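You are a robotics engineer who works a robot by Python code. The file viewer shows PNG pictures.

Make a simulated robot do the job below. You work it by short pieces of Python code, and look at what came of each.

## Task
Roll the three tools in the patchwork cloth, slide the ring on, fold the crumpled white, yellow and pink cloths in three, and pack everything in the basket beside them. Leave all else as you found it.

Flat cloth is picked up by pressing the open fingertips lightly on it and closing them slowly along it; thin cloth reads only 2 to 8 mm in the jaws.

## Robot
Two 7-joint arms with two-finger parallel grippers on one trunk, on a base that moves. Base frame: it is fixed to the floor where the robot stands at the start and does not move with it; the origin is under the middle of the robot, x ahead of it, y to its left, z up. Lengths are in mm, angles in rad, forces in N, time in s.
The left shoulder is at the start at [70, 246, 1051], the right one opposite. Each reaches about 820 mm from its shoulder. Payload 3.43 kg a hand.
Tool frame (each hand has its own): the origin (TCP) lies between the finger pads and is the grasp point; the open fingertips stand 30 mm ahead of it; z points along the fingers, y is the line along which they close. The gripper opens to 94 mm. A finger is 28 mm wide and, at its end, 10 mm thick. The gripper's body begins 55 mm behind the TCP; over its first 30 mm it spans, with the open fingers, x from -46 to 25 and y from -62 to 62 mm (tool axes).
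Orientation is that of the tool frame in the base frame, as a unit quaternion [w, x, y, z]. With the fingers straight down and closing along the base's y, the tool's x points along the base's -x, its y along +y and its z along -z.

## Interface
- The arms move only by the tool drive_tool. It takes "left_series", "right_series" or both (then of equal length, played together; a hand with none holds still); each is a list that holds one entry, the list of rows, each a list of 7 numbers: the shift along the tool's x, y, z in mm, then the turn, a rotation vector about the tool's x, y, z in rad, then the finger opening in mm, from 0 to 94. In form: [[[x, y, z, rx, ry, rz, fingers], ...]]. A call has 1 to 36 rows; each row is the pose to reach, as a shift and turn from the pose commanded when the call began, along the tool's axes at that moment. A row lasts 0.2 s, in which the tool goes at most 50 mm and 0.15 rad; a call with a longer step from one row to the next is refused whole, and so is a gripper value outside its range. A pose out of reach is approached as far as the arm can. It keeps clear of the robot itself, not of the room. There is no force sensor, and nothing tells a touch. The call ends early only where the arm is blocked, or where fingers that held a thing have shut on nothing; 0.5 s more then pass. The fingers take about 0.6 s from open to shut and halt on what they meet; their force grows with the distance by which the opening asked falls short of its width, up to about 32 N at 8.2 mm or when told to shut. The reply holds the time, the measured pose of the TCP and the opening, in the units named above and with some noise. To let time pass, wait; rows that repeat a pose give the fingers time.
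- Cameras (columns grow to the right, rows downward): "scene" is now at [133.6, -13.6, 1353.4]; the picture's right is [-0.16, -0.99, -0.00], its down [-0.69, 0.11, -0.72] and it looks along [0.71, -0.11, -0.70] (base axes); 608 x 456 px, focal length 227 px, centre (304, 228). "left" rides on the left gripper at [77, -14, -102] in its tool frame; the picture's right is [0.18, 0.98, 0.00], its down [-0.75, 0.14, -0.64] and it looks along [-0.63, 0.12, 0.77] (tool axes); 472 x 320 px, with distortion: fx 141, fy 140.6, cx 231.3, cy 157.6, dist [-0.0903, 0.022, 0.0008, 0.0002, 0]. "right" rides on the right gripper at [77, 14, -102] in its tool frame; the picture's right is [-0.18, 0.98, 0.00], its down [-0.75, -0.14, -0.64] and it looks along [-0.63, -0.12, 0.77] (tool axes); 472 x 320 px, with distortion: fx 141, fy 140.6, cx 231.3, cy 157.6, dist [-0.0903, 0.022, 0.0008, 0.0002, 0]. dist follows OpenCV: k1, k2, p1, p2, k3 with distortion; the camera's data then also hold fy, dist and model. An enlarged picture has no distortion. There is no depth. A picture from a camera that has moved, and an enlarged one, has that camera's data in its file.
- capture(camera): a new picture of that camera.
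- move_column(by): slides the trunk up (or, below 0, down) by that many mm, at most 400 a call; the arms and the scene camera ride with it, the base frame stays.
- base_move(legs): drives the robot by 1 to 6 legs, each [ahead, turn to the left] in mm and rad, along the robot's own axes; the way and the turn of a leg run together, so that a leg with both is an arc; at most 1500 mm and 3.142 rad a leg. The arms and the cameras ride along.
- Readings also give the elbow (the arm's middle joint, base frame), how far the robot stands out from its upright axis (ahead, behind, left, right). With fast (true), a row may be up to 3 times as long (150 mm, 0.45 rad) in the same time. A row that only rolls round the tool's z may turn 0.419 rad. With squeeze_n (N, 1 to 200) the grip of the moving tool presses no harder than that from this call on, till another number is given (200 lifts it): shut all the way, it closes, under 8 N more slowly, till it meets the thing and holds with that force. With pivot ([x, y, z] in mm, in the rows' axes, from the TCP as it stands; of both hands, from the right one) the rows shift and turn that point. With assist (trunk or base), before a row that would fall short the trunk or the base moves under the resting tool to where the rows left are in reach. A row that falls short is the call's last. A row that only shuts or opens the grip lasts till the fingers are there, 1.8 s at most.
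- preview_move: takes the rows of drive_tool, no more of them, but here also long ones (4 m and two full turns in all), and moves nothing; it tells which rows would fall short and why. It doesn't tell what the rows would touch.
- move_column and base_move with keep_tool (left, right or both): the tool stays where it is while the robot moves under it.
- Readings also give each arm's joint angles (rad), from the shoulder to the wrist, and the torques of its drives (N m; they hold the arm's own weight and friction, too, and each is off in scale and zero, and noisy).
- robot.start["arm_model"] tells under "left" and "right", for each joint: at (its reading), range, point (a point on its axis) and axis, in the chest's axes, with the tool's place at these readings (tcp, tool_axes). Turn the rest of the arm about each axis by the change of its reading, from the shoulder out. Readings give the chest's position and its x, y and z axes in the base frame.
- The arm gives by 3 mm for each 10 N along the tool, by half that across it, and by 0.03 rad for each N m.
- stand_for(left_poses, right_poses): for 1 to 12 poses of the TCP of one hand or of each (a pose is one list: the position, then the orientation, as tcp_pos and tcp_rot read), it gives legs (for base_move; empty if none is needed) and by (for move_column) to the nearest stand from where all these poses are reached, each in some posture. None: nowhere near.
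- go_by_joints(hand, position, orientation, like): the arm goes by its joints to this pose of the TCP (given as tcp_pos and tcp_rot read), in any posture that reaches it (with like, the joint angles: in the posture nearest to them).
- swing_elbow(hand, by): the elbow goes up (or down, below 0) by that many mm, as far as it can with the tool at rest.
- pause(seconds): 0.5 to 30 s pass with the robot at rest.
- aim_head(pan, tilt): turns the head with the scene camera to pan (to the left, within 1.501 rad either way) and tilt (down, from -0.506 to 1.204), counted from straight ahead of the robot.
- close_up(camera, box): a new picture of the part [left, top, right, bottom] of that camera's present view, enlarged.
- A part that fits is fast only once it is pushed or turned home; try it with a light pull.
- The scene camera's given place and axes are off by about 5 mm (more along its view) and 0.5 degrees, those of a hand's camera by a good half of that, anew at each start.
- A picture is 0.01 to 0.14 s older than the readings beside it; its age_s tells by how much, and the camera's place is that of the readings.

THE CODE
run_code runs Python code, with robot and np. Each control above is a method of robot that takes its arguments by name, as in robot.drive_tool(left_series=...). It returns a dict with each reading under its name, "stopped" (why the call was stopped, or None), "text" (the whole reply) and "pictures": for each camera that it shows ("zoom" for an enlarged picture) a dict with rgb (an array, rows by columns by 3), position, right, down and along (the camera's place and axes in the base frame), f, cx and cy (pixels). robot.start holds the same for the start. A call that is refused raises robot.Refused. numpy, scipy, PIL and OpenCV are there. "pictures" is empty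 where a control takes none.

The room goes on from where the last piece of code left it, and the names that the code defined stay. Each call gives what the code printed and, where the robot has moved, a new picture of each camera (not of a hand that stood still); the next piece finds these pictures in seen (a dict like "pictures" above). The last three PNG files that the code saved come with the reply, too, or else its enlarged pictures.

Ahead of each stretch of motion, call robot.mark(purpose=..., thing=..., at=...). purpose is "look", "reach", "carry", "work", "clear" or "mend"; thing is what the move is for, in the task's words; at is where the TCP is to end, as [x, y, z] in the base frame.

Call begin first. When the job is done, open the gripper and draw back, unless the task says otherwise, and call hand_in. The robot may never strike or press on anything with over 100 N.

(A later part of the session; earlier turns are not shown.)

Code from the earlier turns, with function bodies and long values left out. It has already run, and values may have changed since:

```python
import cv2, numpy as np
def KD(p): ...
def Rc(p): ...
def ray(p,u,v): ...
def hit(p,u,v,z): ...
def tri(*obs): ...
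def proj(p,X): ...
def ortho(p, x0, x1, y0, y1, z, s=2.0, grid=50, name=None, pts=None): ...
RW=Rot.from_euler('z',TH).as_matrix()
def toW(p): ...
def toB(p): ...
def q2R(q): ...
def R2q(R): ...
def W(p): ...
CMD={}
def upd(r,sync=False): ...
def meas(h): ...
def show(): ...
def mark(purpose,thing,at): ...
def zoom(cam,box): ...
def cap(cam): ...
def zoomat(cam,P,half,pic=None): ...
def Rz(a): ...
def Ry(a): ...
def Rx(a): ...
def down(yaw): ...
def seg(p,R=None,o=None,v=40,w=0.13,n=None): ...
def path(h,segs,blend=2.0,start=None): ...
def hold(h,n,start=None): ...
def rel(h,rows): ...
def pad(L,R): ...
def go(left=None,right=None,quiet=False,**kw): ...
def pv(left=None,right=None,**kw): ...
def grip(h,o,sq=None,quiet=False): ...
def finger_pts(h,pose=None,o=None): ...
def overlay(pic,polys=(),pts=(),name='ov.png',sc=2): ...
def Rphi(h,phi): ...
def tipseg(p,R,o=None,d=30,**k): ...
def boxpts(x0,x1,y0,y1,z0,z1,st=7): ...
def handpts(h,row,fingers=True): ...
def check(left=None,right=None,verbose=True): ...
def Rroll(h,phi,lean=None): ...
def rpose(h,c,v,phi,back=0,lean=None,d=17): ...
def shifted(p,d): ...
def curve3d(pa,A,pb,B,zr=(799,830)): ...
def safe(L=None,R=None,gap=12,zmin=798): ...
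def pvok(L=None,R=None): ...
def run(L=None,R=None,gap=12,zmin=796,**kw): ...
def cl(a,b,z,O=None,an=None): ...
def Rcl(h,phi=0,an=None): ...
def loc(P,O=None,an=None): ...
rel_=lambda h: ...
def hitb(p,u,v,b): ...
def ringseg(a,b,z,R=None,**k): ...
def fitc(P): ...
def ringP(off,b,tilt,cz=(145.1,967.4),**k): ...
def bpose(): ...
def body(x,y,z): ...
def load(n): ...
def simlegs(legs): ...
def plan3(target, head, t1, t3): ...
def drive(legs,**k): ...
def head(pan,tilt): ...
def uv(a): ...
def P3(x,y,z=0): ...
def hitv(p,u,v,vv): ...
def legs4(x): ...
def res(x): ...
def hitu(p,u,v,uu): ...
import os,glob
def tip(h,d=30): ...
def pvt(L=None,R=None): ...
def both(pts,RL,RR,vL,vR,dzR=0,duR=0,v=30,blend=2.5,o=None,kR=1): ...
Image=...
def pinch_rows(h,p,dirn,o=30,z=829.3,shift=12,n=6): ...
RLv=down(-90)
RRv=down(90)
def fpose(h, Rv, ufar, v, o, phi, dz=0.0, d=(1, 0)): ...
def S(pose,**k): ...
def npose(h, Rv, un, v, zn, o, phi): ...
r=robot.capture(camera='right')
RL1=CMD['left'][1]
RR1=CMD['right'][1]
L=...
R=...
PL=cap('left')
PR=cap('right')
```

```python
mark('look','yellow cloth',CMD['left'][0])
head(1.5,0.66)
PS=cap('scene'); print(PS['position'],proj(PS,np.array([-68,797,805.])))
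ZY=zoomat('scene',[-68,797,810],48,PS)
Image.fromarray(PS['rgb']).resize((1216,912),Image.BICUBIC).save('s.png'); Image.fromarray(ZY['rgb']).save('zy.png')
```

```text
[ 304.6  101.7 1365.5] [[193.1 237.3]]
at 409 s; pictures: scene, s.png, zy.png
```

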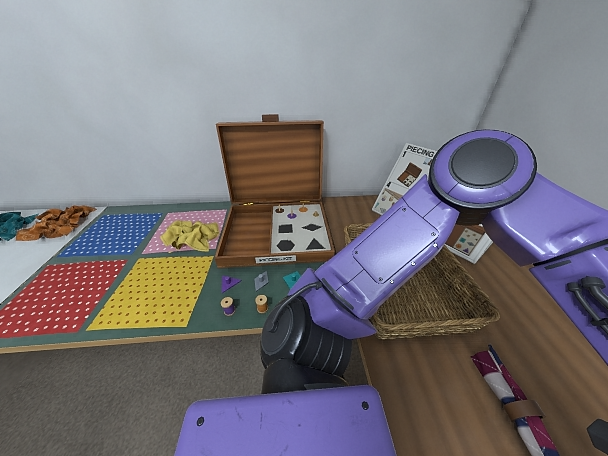

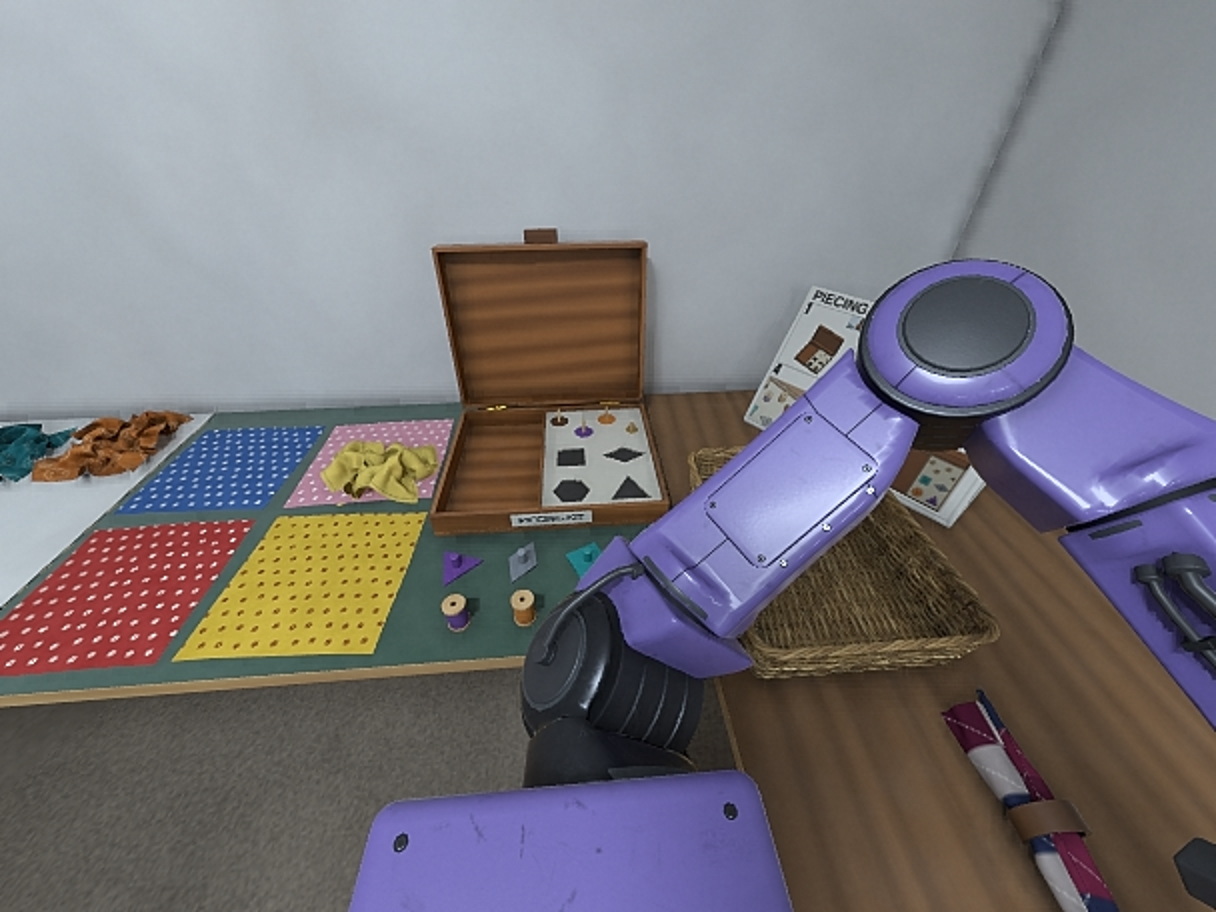

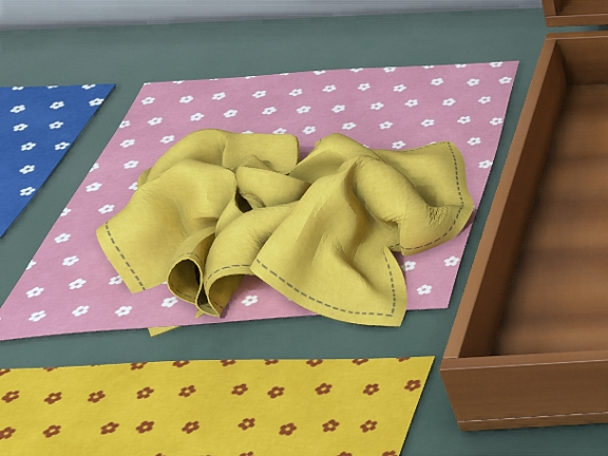

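```python
C=np.array([0,740,808.]); out=[]
for f in sorted(glob.glob('pics/*.json')):
    n=os.path.basename(f)[:-5]
    try: p=load(n)
    except Exception as e: continue
    if 'position' not in p: continue
    d=C-p['position']
    if d@p['along']<=0: continue
    u,v=proj(p,C)[0]; h,w=p['rgb'].shape[:2]
    if 10<u<w-10 and 10<v<h-10:
        out.append((p.get('f',0)/np.linalg.norm(d),n,p['position'].round(),round(u),round(v)))
out.sort(key=lambda x:-x[0])
for o in out[:14]: print(o)
```

```text
(np.float64(1.9201655614504587), '470_zoom', array([-273.,  288., 1339.]), 480, 309)
(np.float64(1.5968094018933165), '790_zoom', array([ 305.,  102., 1366.]), 394, 290)
(np.float64(1.4659993268082754), '017_zoom', array([  83.,   95., 1364.]), 426, 234)
(np.float64(1.0449776655688177), '471_zoom', array([   9.,  569., 1101.]), 267, 80)
(np.float64(0.5759324791748185), '015_zoom', array([  83.,   95., 1364.]), 460, 124)
(np.float64(0.41551565382178024), '468_right', array([   9.,  569., 1101.]), 144, 76)
(np.float64(0.3516142598734367), '500_left', array([-373.,  818.,  933.]), 344, 221)
(np.float64(0.3452118991987033), '488_left', array([-381.,  817.,  933.]), 348, 224)
(np.float64(0.34091100460684615), '485_left', array([-387.,  814.,  933.]), 351, 224)
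(np.float64(0.3324753848797646), '494_left', array([-388.,  814.,  963.]), 343, 212)
(np.float64(0.32563465480316267), '480_left', array([-387.,  813.,  987.]), 338, 203)
(np.float64(0.30954854804508625), '494_right', array([-386.,  532.,  931.]), 157, 242)
(np.float64(0.3095333080019706), '500_right', array([-386.,  531.,  931.]), 157, 242)
(np.float64(0.3093901134883946), '488_right', array([-386.,  531.,  931.]), 157, 242)
at 409 s; pictures: none, as the robot has not moved
```

```python
YA=load('470_zoom'); YB=load('471_zoom')
YC=zoomat('scene',[-10,770,815],26,PS)
for p,n in ((YA,'a'),(YB,'b'),(YC,'c')):
    im=Image.fromarray(p['rgb']); im.resize((im.width*2,im.height*2),Image.BICUBIC).save('y%s.png'%n)
```

```text
at 409 s; pictures: ya.png, yb.png, yc.png
```

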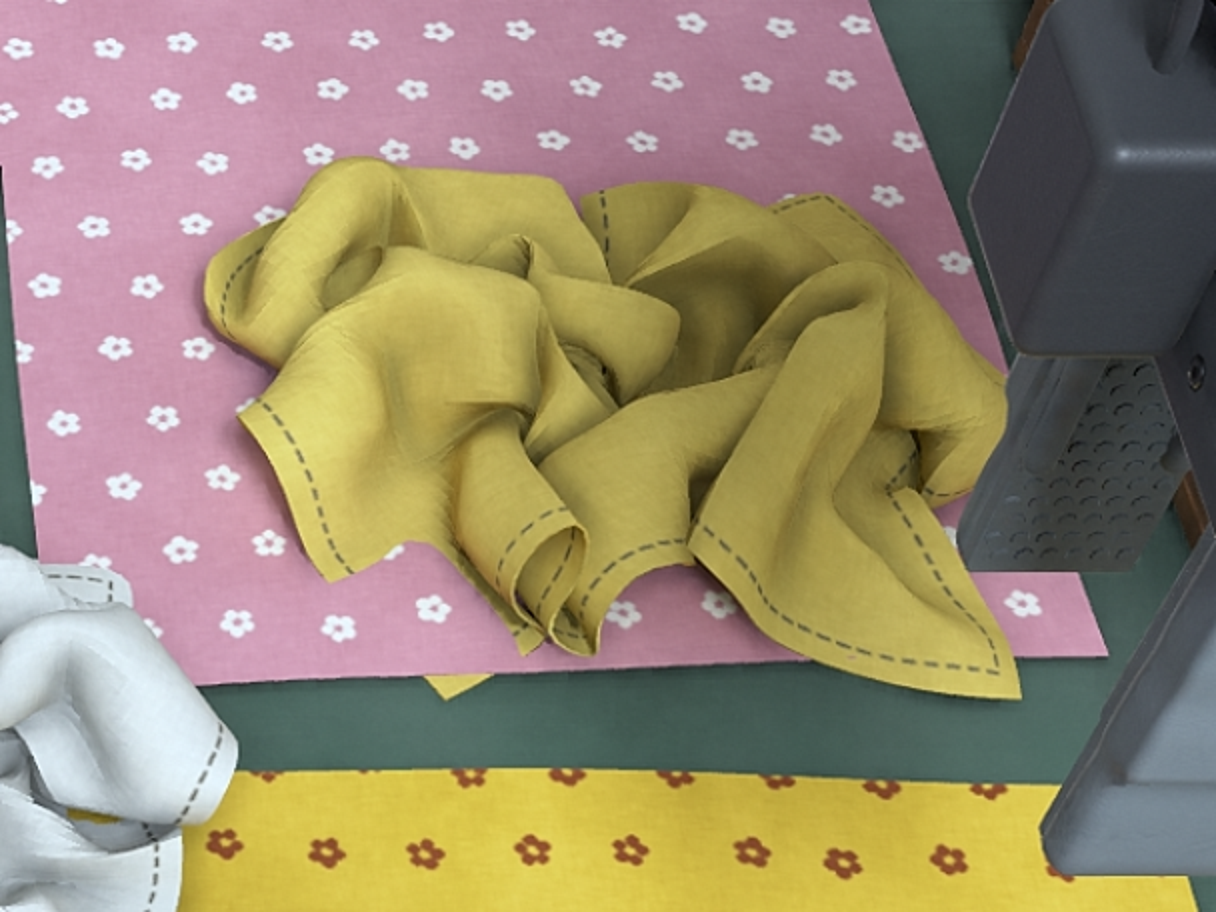

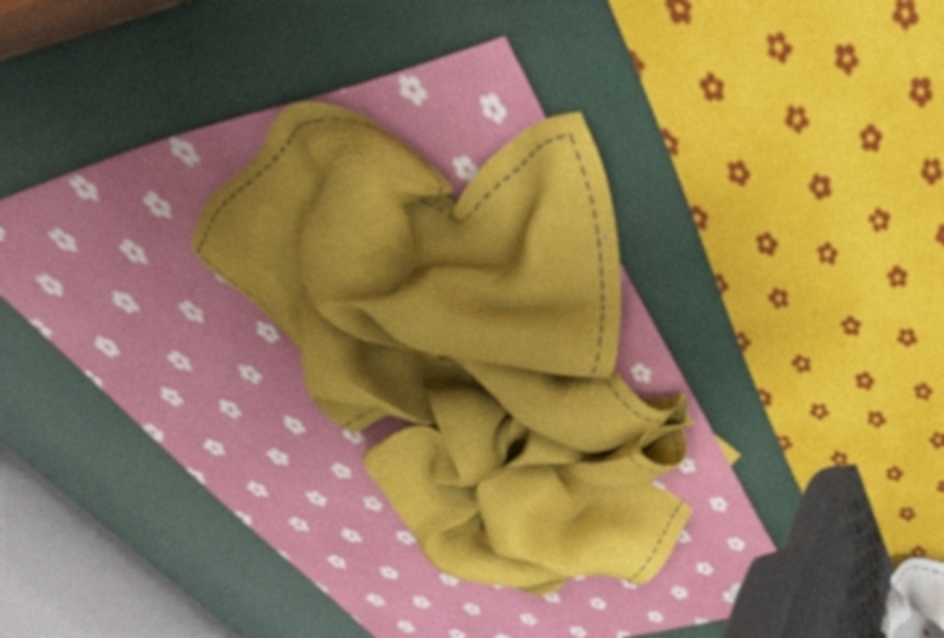

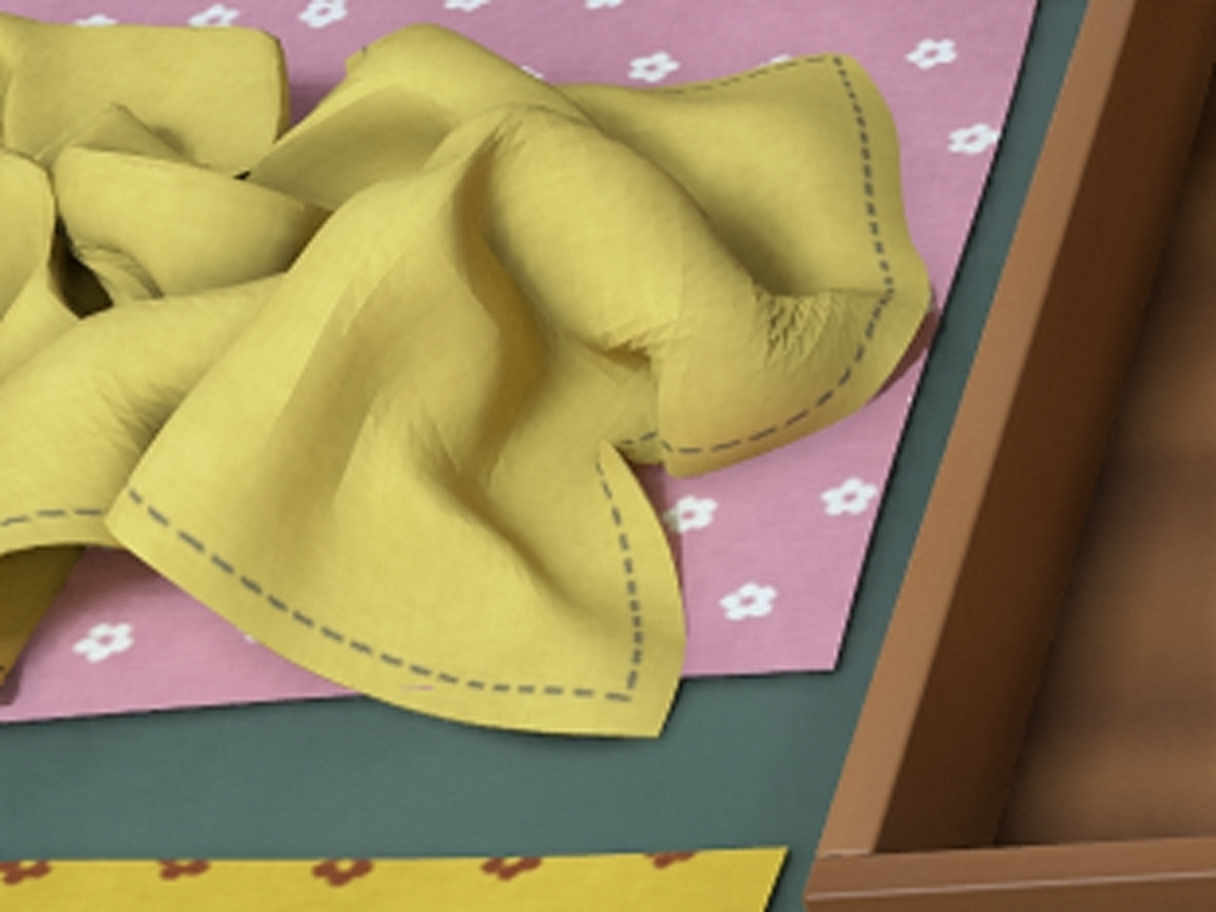

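```python
h2=lambda p,a,b:(p,a/2,b/2)
print('mat corner',tri(h2(YA,1108,656),h2(YB,506,37),h2(YC,834,670)))
print('corner',tri(h2(YA,1021,699),h2(YB,581,112),h2(YC,658,737)))
print('corner AC',tri(h2(YA,1021,699),h2(YC,658,737)))
print('near edge top',tri(h2(YA,688,545),h2(YB,615,376),h2(YC,105,522)))
print('right edge top',tri(h2(YA,915,490),h2(YB,458,212),h2(YC,610,440)))
print('far corner',tri(h2(YA,826,196),h2(YB,196,250),h2(YC,838,56)))
print('ridge',tri(h2(YA,880,280),h2(YC,510,115)))
curve3d(YC,[(b/2,c/2) for b,c in [(680,680),(685,620),(670,540),(640,480)]],YA,np.array([(1021,699),(1012,650),(985,610),(950,545),(915,490)])/2,zr=(798,840))
curve3d(YC,[(b/2,c/2) for b,c in [(560,735),(450,720),(340,685),(220,605)]],YB,np.array([(581,112),(606,180),(619,240),(620,300),(615,376)])/2,zr=(798,840))
print('box',hit(PS,215,267,800),hit(ZY,462,430,800),hit(ZY,440,370,850))
print('mats',hit(YC,787/2,848/2,803),hit(YC,0,360,803))
```

```text
mat corner (array([ 32.8, 728.1, 805.5]), array([1.3, 1.1, 2.1]))
corner (array([  9.3, 716. , 804.6]), array([1.2, 1.2, 2.2]))
corner AC (array([  9.3, 714.7, 805.2]), array([1.6, 1.6]))
near edge top (array([-71.8, 739.7, 832.3]), array([2.1, 0.9, 1.8]))
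right edge top (array([ -8.5, 769.3, 819.3]), array([1.4, 0.5, 1.7]))
far corner (array([ -2.1, 887.2, 807.1]), array([2. , 1.2, 1.1]))
ridge (array([-21.7, 800.6, 859.6]), array([0.5, 0.5]))
(340.0, 340.0) [ 10.4 723.5 806.5] 0.2
(342.5, 310.0) [  8.5 735.6 808. ] 0.1
(335.0, 270.0) [  3.  751.4 811. ] 0.5
(320.0, 240.0) [ -2.4 760.1 816.2] 0.1
(280.0, 367.5) [ -9.4 721.8 798. ] 1.8
(225.0, 360.0) [-27.3 726.5 798. ] 2.4
(170.0, 342.5) [-46.6 735.8 798. ] 2.8
(110.0, 302.5) [-66.9 748.7 804.5] 0.3
box [ 48.5 640.4 800. ] [ 59.3 635.6 800. ] [ 61.1 629.8 850. ]
mats [ 33.6 688.9 803. ] [-93.  726.2 803. ]
at 409 s; pictures: none, as the robot has not moved
```

```python
print(hit(YC,329,368.5,803),hit(YC,417,335,803))
SH=np.array([318,262.])
def arcpt(a,r,z): return [SH[0]+r*np.cos(np.radians(a)),SH[1]+r*np.sin(np.radians(a)),z]
L=path('left',[seg(arcpt(5,470,1010),down(-55),40,v=48,w=0.145),seg(arcpt(40,480,1030),down(-10),v=48,w=0.145),seg(arcpt(75,500,1020),down(35),v=48,w=0.145),seg(arcpt(105,540,980),down(72),v=48,w=0.145),seg([-4,742,900],down(90),v=40,w=0.145)],2.5)
print(len(L)); L2=L+path('left',[seg([-4,742,833])],1,start=L[-1])
print(pvt(L2,None))
print(robot.stand_for(left_poses=[[*map(float,toB([-4,742,833])),*R2q(RW@down(90))]])['text'][:400])
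```

```text
[  8.4 714.7 803. ] [ 31.7 727.9 803. ]
32
every row is in reach
legs: [[0.0, -0.785], [-106.1, 0.0], [0.0, 0.785]]
by: 0.0
at 409 s; pictures: scene
```

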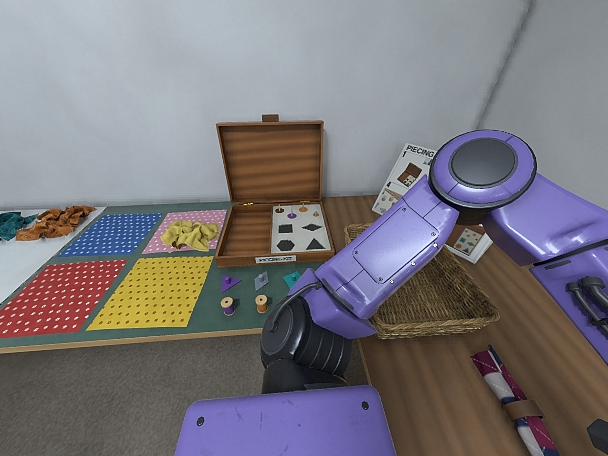

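```python
mark('reach','yellow cloth (corner)',[-4,742,900])
run(L,None)
PL=cap('left'); PS=cap('scene')
ZLa=zoomat('left',[0,740,810],50,PL)
print(proj(ZLa,np.array([[9.3,715,804],[32.5,728,804],[-8.5,769.3,819],[-72,740,832]])))
```

```text
rows 32 min gap 147 @0 lowest L 870 R 893
NOTE ["left joints allow a turn about the tool's z of: [3.84, -2.269]"]
t 416.8 stopped None base [247.9  15.7] -0.0 chest z 1053.2
left [ -4.4 741.8 900. ] err [-0.4 -0.2  0. ] aerr 0.003 open 39.1 q [1.93, 2.56, 2.12, 0.96, -1.29, -2.52, 0.74] elb [ 99. 439. 987.]
right [ 681.5 -200.3  929.5] err [-0.7 -0.3  0.5] aerr 0.007 open 31.2 q [1.63, 1.15, 1.7, 2.26, -1.05, -1.92, 0.15] elb [ 460. -486. 1066.]
[[221.9  69.8]
 [139.3 100.2]
 [248.  265.4]
 [473.7 237.2]]
at 417 s; pictures: scene, left, 800_zoom.png
```

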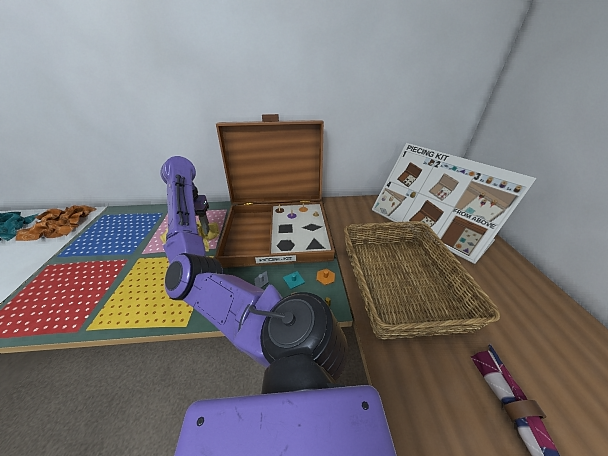

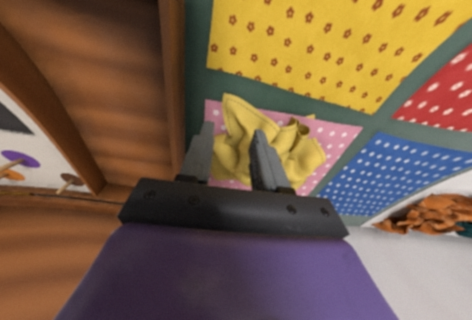

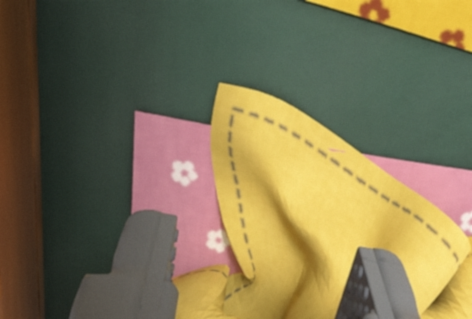

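```python
print(tri((ZLa,219,82),(YC,329,368.5)),tri((ZLa,135,111),(YC,417,335)),tri((ZLa,246,280),(YC,305,220)))
print(hit(ZLa,219,82,803),hit(ZLa,135,111,803))
curve3d(YC,[(b/2,c/2) for b,c in [(680,680),(685,620),(670,540),(640,480)]],ZLa,[(219,82),(212,120),(212,170),(222,220),(246,280)],zr=(795,840))
```

```text
(array([  8.3, 718.5, 800.5]), array([1.6, 1.6])) (array([ 32.3, 730.8, 801.9]), array([1.9, 1.9])) (array([-11.1, 777.9, 811.6]), array([2., 2.]))
[  9.6 718.7 803. ] [ 33.7 731.7 803. ]
(340.0, 340.0) [ 10.  724.3 805.8] 0.4
(342.5, 310.0) [  9.3 733.9 809.5] 0.4
(335.0, 270.0) [  6.7 743.5 817.8] 0.3
(320.0, 240.0) [  4.8 744.5 829.2] 0.2
at 417 s; pictures: none, as the robot has not moved
```

```python
mark('reach','yellow cloth (corner)',[-11,741,833])
L=path('left',[seg([-2,741,846],None,40,v=22),seg([-2,741,832.8],v=7)],1)
L+=path('left',[seg([-11,741,832.8],None,0,n=6)],0.3,start=L[-1])
run(L,None,squeeze_n=25)
PL=cap('left'); ZLa=zoom('left',[175,85,295,166])
```

```text
rows 13 min gap 982 @0 lowest L 803 R 893
NOTE ["left joints allow a turn about the tool's z of: [3.491, -2.443]"]
t 419.7 stopped None base [247.9  15.7] -0.0 chest z 1053.4
left [-11.5 741.1 832.7] err [-0.5  0.1 -0.1] aerr 0.002 open 1.6 q [2.13, 2.55, 2.14, 0.93, -1.62, -2.4, 0.55] elb [118. 441. 946.]
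right [ 681.6 -200.2  929.4] err [-0.7 -0.2  0.4] aerr 0.007 open 31.2 q [1.63, 1.15, 1.7, 2.26, -1.05, -1.92, 0.15] elb [ 460. -486. 1066.]
at 420 s; pictures: scene, left, 805_zoom.png
```

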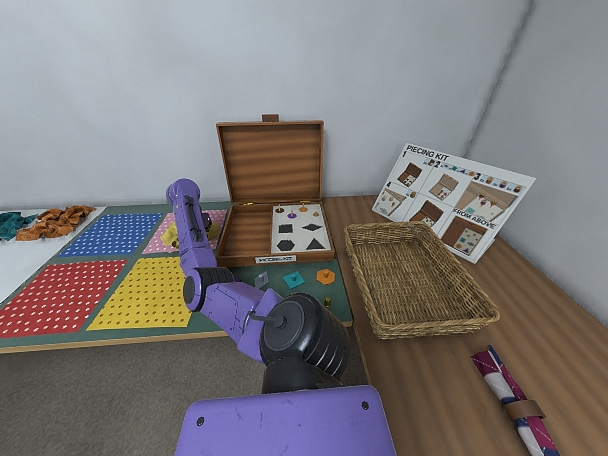

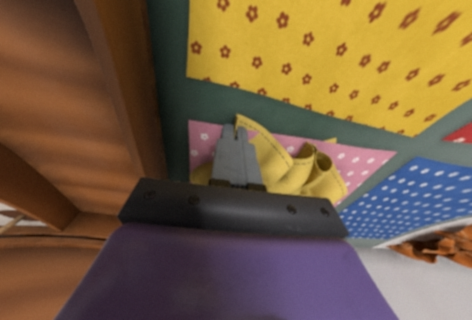

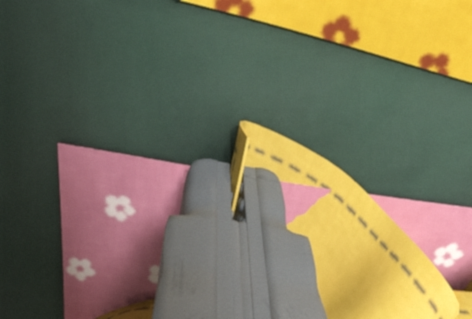

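```python
def Ro(a,t,yaw): return Rz(a)@Ry(-t)@Rz(-a)@down(yaw)
mark('carry','yellow cloth',arcpt(126,500,1400))
L=path('left',[seg([-12,738,900],Ro(124,4,88),v=25),seg([-10,700,1150],Ro(126,28,78),v=45),seg(arcpt(126,500,1400),Ro(126,55,66),v=45)],2)
L2=path('left',[seg(arcpt(a,r,z),Ro(a,t,y),v=46,w=0.145) for a,r,z,t,y in [(100,500,1410,55,38),(75,500,1410,55,10),(50,500,1410,55,-18),(25,490,1405,52,-45),(0,460,1380,42,-70)]]+[seg([620,20,1300],Ro(-35,15,-90),v=35)],3,start=L[-1])
print(len(L),len(L2),pvt(L+L2,None))
run(L,None)
PS=cap('scene')
```

```text
16 36 left hand would fall short: row 3, 4, 5, 6, 7, 8, 9, 10, 11, 12, 13, 14, 15, 16, 17, 18, 19, 20, 21, 22, 23, 24, 25, 26 (row 3: joint 2, 6 at its end (1 is at the shoulder); short by 22.0 mm and 0.035 rad; another posture of the arm reaches the last pose; with assist the robot looks for a place from which the rows are in reach)
rows 16 min gap 870 @15 lowest L 809 R 893
Traceback (most recent call last):
  File "code185", line 6, in <module>
    run(L,None)
    ~~~^^^^^^^^
  File "code62", line 13, in run
    safe(L,R,gap,zmin); pvok(L,R); return go(left=L,right=R,**kw)
                        ~~~~^^^^^
  File "code62", line 11, in pvok
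    assert t.strip().startswith('every row is in reach'),t
           ~~~~~~~~~~~~~~~~~~~~^^^^^^^^^^^^^^^^^^^^^^^^^
AssertionError: left hand would fall short: row 6, 7, 8, 9, 10, 11, 12, 13, 14, 15, 16 (row 6: joint 2, 6 at its end (1 is at the shoulder); short by 21.0 mm and 0.035 rad; another posture of the arm reaches the last pose; with assist the robot looks for a place from which the rows are in reach)
at 420 s; pictures: scene
```

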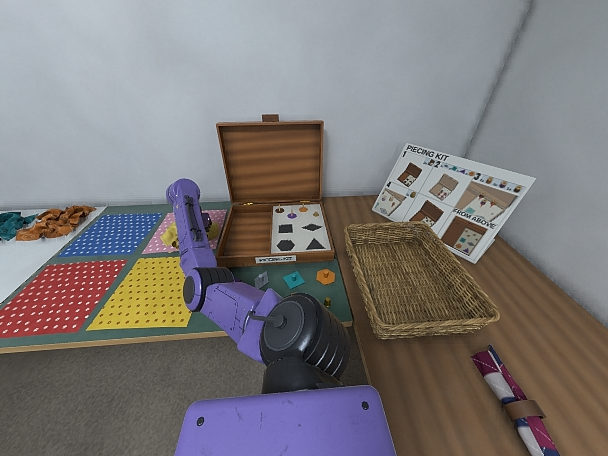

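```python
V={}
V['a']=[([-12,745,900],Ro(124,15,88)),([-10,750,1050],Ro(124,50,85)),([0,740,1250],Ro(124,70,80)),([15,720,1400],Ro(124,80,75))]
V['b']=[([-8,745,900],Ro(124,15,88)),([5,760,1050],Ro(120,45,85)),([25,750,1250],Ro(118,70,80)),([50,720,1400],Ro(118,80,75))]
V['c']=[([-8,745,900],Ro(110,15,88)),([5,760,1050],Ro(105,45,85)),([25,750,1250],Ro(105,70,80)),([50,720,1400],Ro(105,80,75))]
V['d']=[([-8,745,900],Ro(140,15,88)),([5,750,1050],Ro(145,45,85)),([15,730,1250],Ro(145,65,80)),([30,700,1400],Ro(140,75,75))]
for k,pts in V.items():
    L=path('left',[seg(p,R,v=42,w=0.14) for p,R in pts],2); print(k,len(L),pvt(L,None)[:230])
```

```text
a 17 left hand would fall short: row 13, 14, 15, 16, 17 (row 13: joint 2, 3 at its end (1 is at the shoulder); short by 37.0 mm and 0.052 rad; another posture of the arm reaches the last pose; with assist the robot looks for a place fr
b 17 left hand would fall short: row 13, 14, 15, 16, 17 (row 13: joint 2, 3 at its end (1 is at the shoulder); short by 37.0 mm and 0.052 rad; another posture of the arm reaches the last pose; with assist the robot looks for a place fr
c 17 left hand would fall short: row 11, 12, 13, 14, 15, 16, 17 (row 11: joint 2, 3 at its end (1 is at the shoulder); short by 27.0 mm and 0.052 rad; another posture of the arm reaches the last pose; with assist the robot looks for a 
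d 17 left hand would fall short: row 14, 15, 16, 17 (row 14: joint 2, 3 at its end (1 is at the shoulder); short by 27.0 mm and 0.035 rad; another posture of the arm reaches the last pose; with assist the robot looks for a place from w
at 420 s; pictures: scene
```

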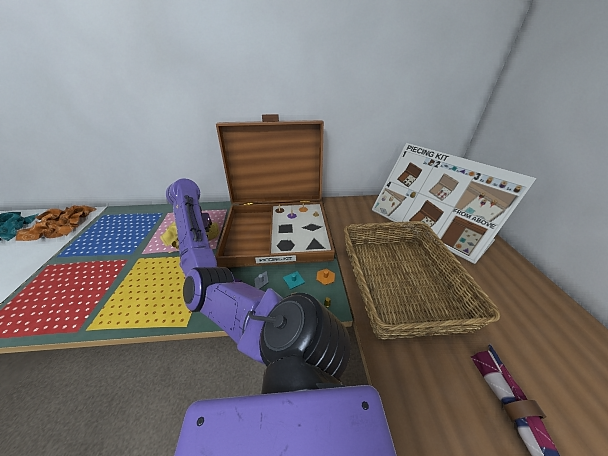

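```python
def wpose(a,dist,z,t,yaw,at=None):
    # TCP at height z with wrist at distance dist from the shoulder, in direction a
    R=Ro(a if at is None else at,t,yaw); wz=z-190*R[2,2]; r=np.sqrt(dist**2-(wz-1051)**2)
    w=np.array(arcpt(a,r,wz)); return w+190*R[:,2],R
V={}
V['e']=[wpose(124,575,900,10,88),wpose(125,585,1050,30,85),wpose(126,595,1250,45,80),wpose(126,595,1400,55,75)]
V['f']=[wpose(124,575,900,10,88),wpose(124,585,1050,25,85),wpose(122,595,1250,40,80),wpose(118,595,1400,50,70)]
V['g']=[wpose(124,570,900,10,88),wpose(123,575,1050,30,85,135),wpose(120,585,1250,50,80,140),wpose(112,590,1400,60,70,140)]
for k,pts in V.items():
    L=path('left',[seg(p,R,v=42,w=0.14) for p,R in pts],2); print(k,[p.round() for p,R in pts],len(L),pvt(L,None)[:200])
```

```text
e [array([-21., 765., 900.]), array([ -59.,  800., 1050.]), array([ -51.,  769., 1250.]), array([   3.,  695., 1400.])] 17 left hand would fall short: row 11, 12, 13, 14, 15, 16, 17 (row 11: joint 2, 3 at its end (1 is at the shoulder); short by 5.0 mm and 0.0 rad; another posture of the arm reaches the last pose; with as
f [array([-21., 765., 900.]), array([ -40.,  792., 1050.]), array([  -4.,  777., 1250.]), array([  79.,  711., 1400.])] 17 left hand would fall short: row 12, 13, 14, 15, 16, 17 (row 12: joint 2, 3 at its end (1 is at the shoulder); short by 21.0 mm and 0.035 rad; another posture of the arm reaches the last pose; with ass
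g [array([-19., 761., 900.]), array([ -49.,  791., 1050.]), array([ -38.,  779., 1250.]), array([  46.,  728., 1400.])] 17 left hand would fall short: row 13, 14, 15, 16, 17 (row 13: joint 2, 3 at its end (1 is at the shoulder); short by 8.0 mm and 0.017 rad; another posture of the arm reaches the last pose; with assist t
at 420 s; pictures: scene
```

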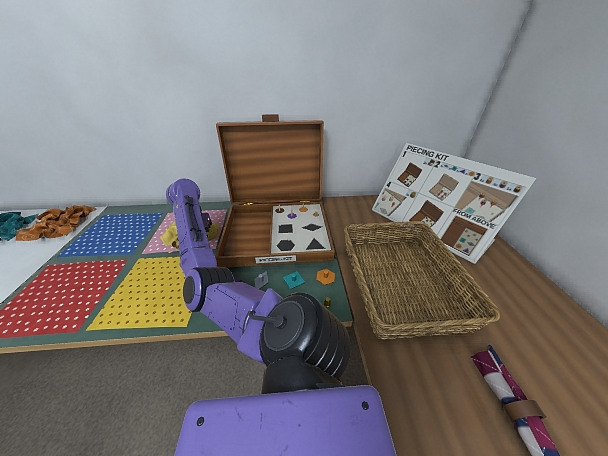

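```python
V={}
V['h']=[([-12,745,900],Ro(124,15,88)),([-20,760,1050],Ro(124,48,85)),([-30,770,1220],Ro(124,82,82)),([-20,755,1375],Ro(124,112,80))]
V['i']=[([-12,745,900],Ro(124,15,88)),([-30,775,1050],Ro(124,48,85)),([-45,795,1220],Ro(124,82,82)),([-35,785,1375],Ro(124,112,80))]
SW=[(105,590,1400,95,52),(85,570,1410,78,25),(60,540,1410,62,-8),(30,500,1405,52,-42),(0,460,1380,40,-70)]
for k,pts in V.items():
    L=path('left',[seg(p,R,v=42,w=0.14) for p,R in pts],2)
    L2=path('left',[seg(arcpt(a,r,z),Ro(a,t,y),v=46,w=0.145) for a,r,z,t,y in SW]+[seg([620,20,1300],Ro(-35,15,-90),v=35)],3,start=L[-1])
    print(k,len(L),len(L2),pvt(L,None)[:200],'|',pvt(L+L2,None)[:200])
```

```text
h 17 38 every row is in reach | left hand would fall short: row 14, 15, 16, 17, 18, 19, 20, 21, 22, 23, 24, 25, 26, 27, 28 (row 14: joint 2, 3 at its end (1 is at the shoulder); short by 41.0 mm and 0.105 rad; another posture of the
i 17 38 every row is in reach | left hand would fall short: row 14, 15, 16, 17, 18, 19, 20, 21, 22, 23, 24, 25, 26, 27, 28 (row 14: joint 2, 3 at its end (1 is at the shoulder); short by 33.0 mm and 0.087 rad; another posture of the
at 420 s; pictures: scene
```

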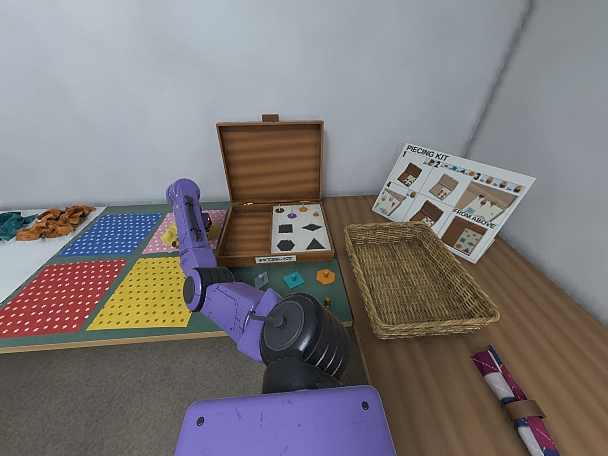

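```python
L=path('left',[seg(p,R,v=42,w=0.14) for p,R in V['i']],2)
SWs={'1':[(105,600,1385,112,58),(85,570,1390,112,35),(60,540,1390,108,8),(30,520,1390,90,-25),(0,480,1375,60,-62)],
'2':[(105,610,1375,115,58),(85,590,1380,115,35),(60,560,1385,115,8),(30,550,1385,100,-25),(0,510,1370,70,-62)],
'3':[(105,600,1385,108,58),(85,580,1390,100,35),(60,550,1390,90,8),(30,530,1390,72,-25),(0,480,1375,50,-62)]}
for k,SW in SWs.items():
    L2=path('left',[seg(arcpt(a,r,z),Ro(a,t,y),v=46,w=0.145) for a,r,z,t,y in SW]+[seg([620,20,1300],Ro(-35,30,-90),v=35)],3,start=L[-1])
    print(k,len(L2),pvt(L+L2,None)[:220])
print([hit(PS,a,b,800).round() for a,b in [(372,209),(473,262)]])
```

```text
1 38 every row is in reach
2 40 every row is in reach
3 39 every row is in reach
[array([679., 946., 800.]), array([919., 597., 800.])]
at 420 s; pictures: scene
```

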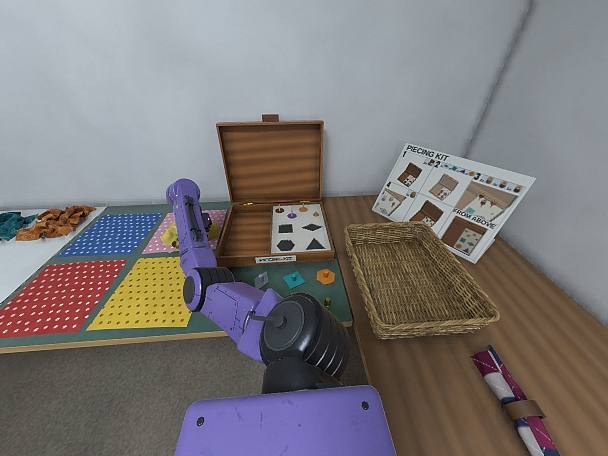

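```python
mark('carry','yellow cloth',[-35,785,1375])
run(L,None)
PS=cap('scene'); Z1=zoomat('scene',[-35,785,1100],130,PS)
```

```text
rows 17 min gap 910 @9 lowest L 811 R 893
NOTE ["left joints allow a turn about the tool's z of: [2.967, -2.967]"]
t 423.6 stopped None base [247.9  15.7] -0.0 chest z 1052.8
left [ -34.9  786.  1375.7] err [0.1 1.  0.7] aerr 0.005 open 1.6 q [1.75, 2.53, 2.56, 1.36, -2.83, -0.85, -0.08] elb [  90.  439. 1036.]
right [ 681.6 -200.2  929.5] err [-0.7 -0.2  0.5] aerr 0.007 open 31.2 q [1.63, 1.15, 1.7, 2.26, -1.05, -1.92, 0.15] elb [ 460. -486. 1066.]
at 424 s; pictures: scene, left, 831_zoom.png
```

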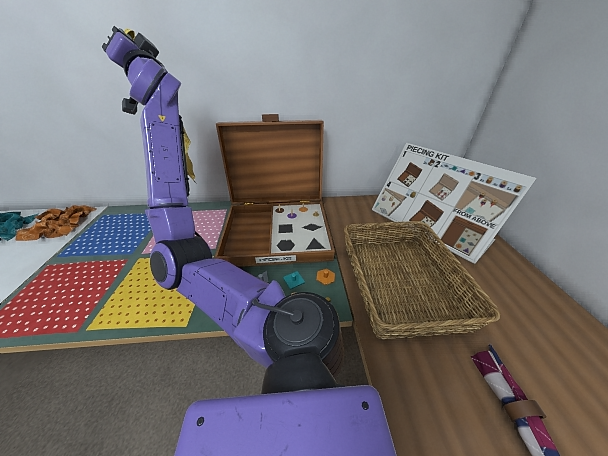

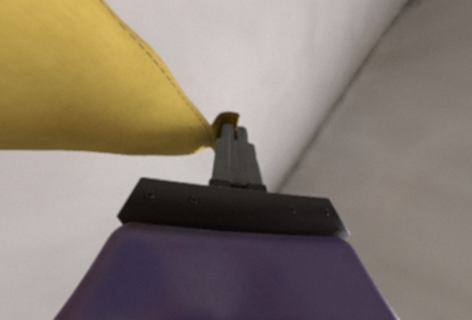

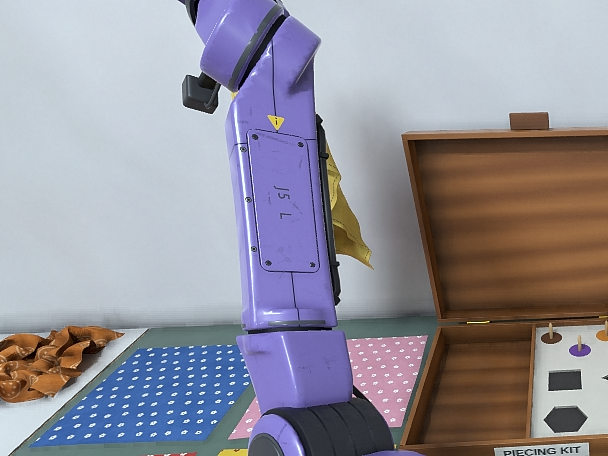

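```python
print(hitv(Z1,373,268,800))
RRh=Rx(90)@down(90)
L2=path('left',[seg(arcpt(a,r,z),Ro(a,t,y),v=46,w=0.145) for a,r,z,t,y in SWs['3']]+[seg([620,20,1290],Ro(-35,20,-90),v=35)],3)
R2=path('right',[seg([625,-185,1040],RRh,36,w=0.12)],2)
R2=hold('right',len(L2)-len(R2))+R2
mark('carry','yellow cloth',[620,20,1290])
run(L2,R2)
mark('look','yellow cloth',CMD['left'][0]); head(0,0.9)
PS=cap('scene'); PR=cap('right'); PL=cap('left')
Z1=zoom('scene',[200,80,440,260+40])
```

```text
[  31.2  800.  1035.4]
rows 39 min gap 260 @38 lowest L 1239 R 893
NOTE ["left joints allow a turn about the tool's z of: [3.142, -2.967]", "right joints allow a turn about the tool's z of: [2.967, -3.491]"]
NOTE ["left joints allow a turn about the tool's z of: [4.014, -2.967]", "right joints allow a turn about the tool's z of: [4.363, -1.745]"]
t 433.9 stopped None base [247.9  15.7] -0.0 chest z 1053.5
left [ 619.4   19.6 1290.3] err [-0.6 -0.4  0.3] aerr 0.006 open 1.6 q [2.41, 0.32, 1.84, 1.36, -0.11, -2.4, 0.63] elb [ 502.  321. 1271.]
right [ 624.4 -185.9 1040.3] err [-0.6 -0.9  0.3] aerr 0.003 open 34.2 q [1.42, 1.65, 1.68, 2.2, 0.34, -1.2, -1.3] elb [ 323. -524. 1056.]
at 437 s; pictures: scene, right, left, 840_zoom.png
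```

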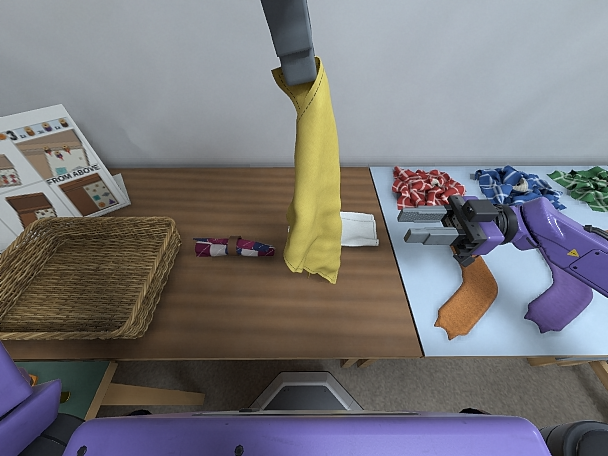

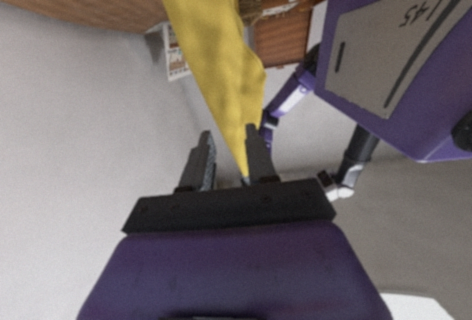

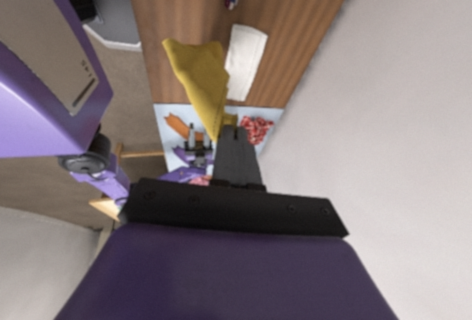

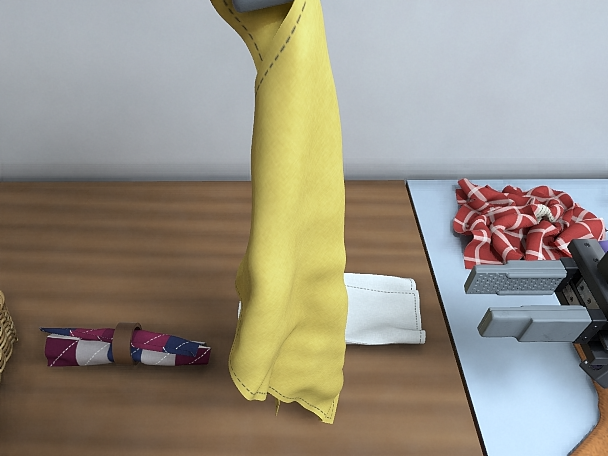

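```python
Z1=zoom('scene',[255,45,365,128]); Z2=zoom('scene',[260,195,380,285]); ZLa=zoom('left',[130,25,290,150]); ZRa=zoom('right',[130,0,330,190])
```

```text
at 439 s; pictures: 843_zoom.png, 844_zoom.png, 845_zoom.png
```

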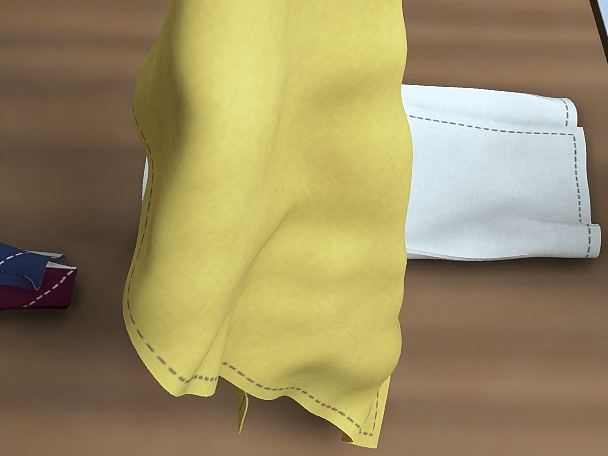

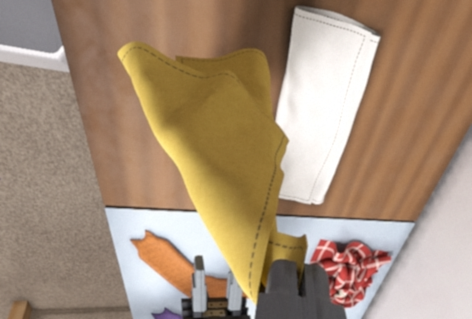

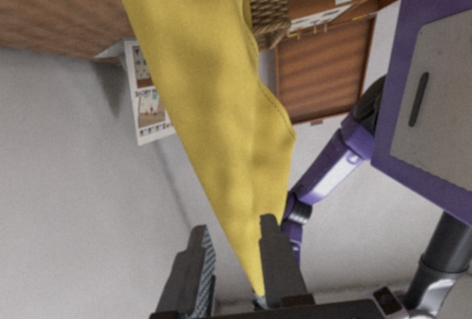

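```python
Z1=zoom('scene',[255,45,365,128]); ZLb=zoom('left',[190,55,260,140]); Z3=zoom('scene',[265,170,345,230])
```

```text
at 439 s; pictures: 846_zoom.png, 847_zoom.png, 848_zoom.png
```

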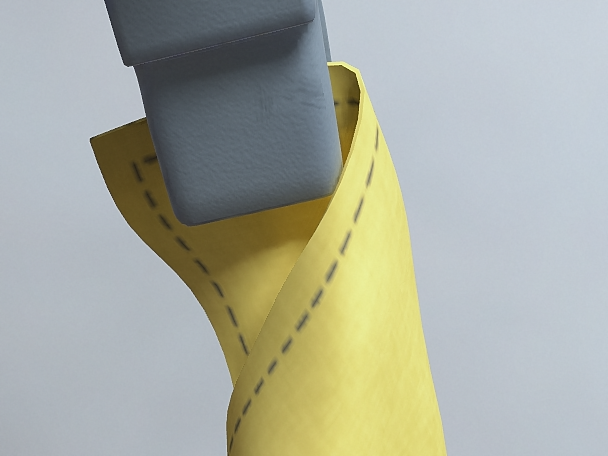

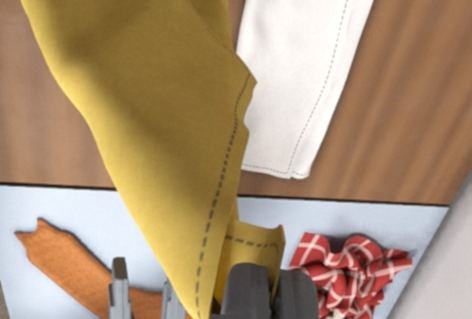

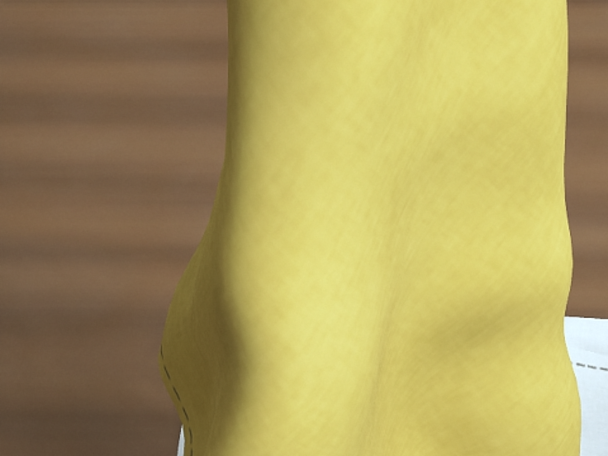

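```python
Z2=zoom('scene',[260,195,380,285]); ZLa=zoom('left',[150,25,250,110])
for q in [(378,447),(240,432),(125,320),(180,392),(135,110)]:
    pts=np.array([hit(Z2,*q,z) for z in (820,860,900,940,980,1020,1060)])
    print(q,[tuple(a) for a in np.c_[pts.round(),proj(ZLa,pts).round()].astype(int).tolist()])
print(ZLa['rgb'].shape)
```

```text
(378, 447) [(617, -64, 820, 216, 149), (598, -58, 860, 198, 155), (580, -52, 900, 178, 163), (562, -47, 940, 153, 172), (543, -41, 980, 124, 183), (525, -35, 1020, 89, 196), (507, -29, 1060, 45, 213)]
(240, 432) [(625, 3, 820, 224, 62), (606, 4, 860, 204, 70), (587, 5, 900, 181, 79), (568, 5, 940, 154, 90), (549, 6, 980, 122, 103), (530, 7, 1020, 82, 119), (511, 7, 1060, 33, 139)]
(125, 320) [(689, 63, 820, 303, -16), (665, 59, 860, 282, -7), (641, 55, 900, 257, 4), (617, 52, 940, 227, 16), (593, 48, 980, 192, 31), (570, 44, 1020, 149, 48), (546, 40, 1060, 95, 71)]
(180, 392) [(647, 33, 820, 250, 22), (626, 32, 860, 230, 30), (605, 30, 900, 206, 40), (585, 28, 940, 177, 52), (564, 27, 980, 143, 66), (544, 25, 1020, 102, 82), (523, 24, 1060, 50, 104)]
(135, 110) [(836, 64, 820, 459, 24), (801, 60, 860, 439, 32), (766, 56, 900, 416, 41), (731, 52, 940, 388, 51), (696, 48, 980, 355, 64), (661, 45, 1020, 314, 80), (625, 41, 1060, 263, 99)]
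(319, 472, 3)
at 439 s; pictures: 849_zoom.png, 850_zoom.png
```

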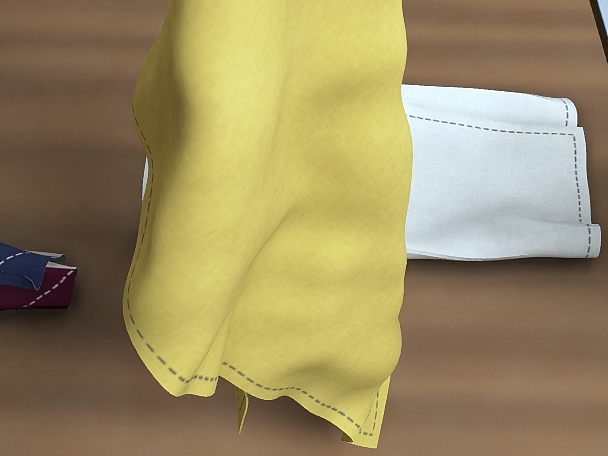

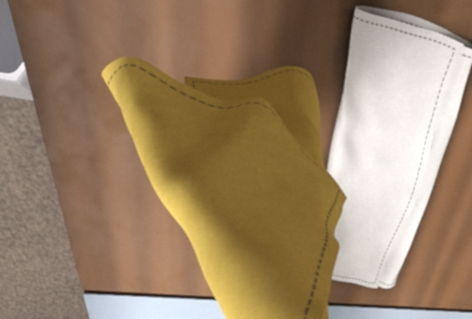

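```python
print(hit(ZLa,345,197,1030),hit(ZLa,262,100,1020),hit(ZLa,103,70,1010))
def Rh(direction,pitch): return Rz(direction-90)@Rx(-pitch)@RRh   # right hand: fingers toward direction, pitched down, camera below
print(Rh(0,20)[:,2])
for H,t,y in [([715,-15,1300],18,76),([700,-10,1300],15,78)]:
    L=path('left',[seg(H,Ro(-35,t,y),w=0.148)],1.5)
    R=path('right',[seg([610,-150,1060],Rh(10,15),40,w=0.1),seg([640,0,1045],Rh(-25,20),40,w=0.1)],2)
    print(len(L),len(R),pvt(L,R)[:300]); check(L,R)
```

```text
[ 689.3  -13.  1030. ] [ 630.5   30.4 1020. ] [ 544.    28.4 1010. ]
[ 0.9  0.  -0.3]
22 23 right hand would fall short: row 6, 7, 8, 9, 10, 11, 12, 13, 14, 15, 16, 17, 18, 19, 20, 21, 22, 23 (row 6: joint 4 at its end (1 is at the shoulder); short by 3.0 mm and 0.052 rad; another posture of the arm reaches the last pose; with assist the robot looks for a place from which the rows are in r
rows 23 min gap 190 @18 lowest L 1256 R 939
22 23 right hand would fall short: row 6, 7, 8, 9, 10, 11, 12, 13, 14, 15, 16, 17, 18, 19, 20, 21, 22, 23 (row 6: joint 4 at its end (1 is at the shoulder); short by 3.0 mm and 0.052 rad; another posture of the arm reaches the last pose; with assist the robot looks for a place from which the rows are in r
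rows 23 min gap 181 @19 lowest L 1256 R 939
at 439 s; pictures: scene
```

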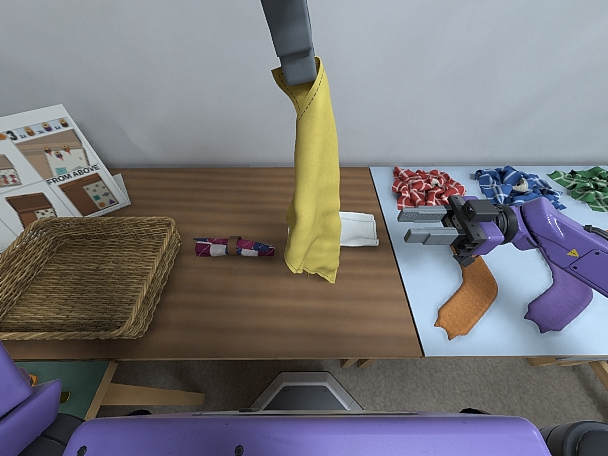

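```python
L=path('left',[seg([715,-15,1300],Ro(-35,18,76),w=0.148)],1.5)
R=path('right',[seg([640,-185,1065],Rh(40,40),38,w=0.1),seg([610,-150,1085],Rh(-5,65),40,w=0.1)],2)
R2=path('right',[seg([590,-40,1090],Rh(-18,60),v=30),seg([605,45,1085],Rh(-25,38),v=25),seg([660,30,1045],Rh(-25,35),v=20)],2,start=R[-1])
L_,R_=pad(L,R)
t=pvt(L_+[L_[-1]]*len(R2),R_+R2); print(len(L),len(R),t[:300])
if 'every' in t:
    mark('work','yellow cloth (turn its corner to me)',[715,-15,1300])
    run(L,R)
    PS=cap('scene'); PR=cap('right'); PL=cap('left')
    Z2=zoom('scene',[250,130,390,270]); ZLa=zoom('left',[150,25,310,150]); ZRa=zoomat('right',[680,0,1020],110,PR)
```

```text
22 22 every row is in reach
rows 22 min gap 127 @21 lowest L 1256 R 940
NOTE ["left joints allow a turn about the tool's z of: [6.283, -0.349]", "right joints allow a turn about the tool's z of: [1.222, -5.76]"]
t 443.7 stopped None base [247.9  15.7] -0.0 chest z 1052.5
left [ 714.5  -15.3 1300.5] err [-0.5 -0.3  0.5] aerr 0.004 open 1.6 q [2.72, -0.09, 0.94, 0.76, 0.37, -2.13, 2.81] elb [ 451.  210. 1307.]
right [ 609.5 -150.3 1084.9] err [-0.5 -0.3 -0.1] aerr 0.004 open 40.2 q [2.1, 0.98, 1.81, 2.31, -0.51, -2.26, 2.26] elb [ 474. -457. 1153.]
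at 445 s; pictures: scene, right, left, 860_zoom.png, 861_zoom.png, 862_zoom.png
```

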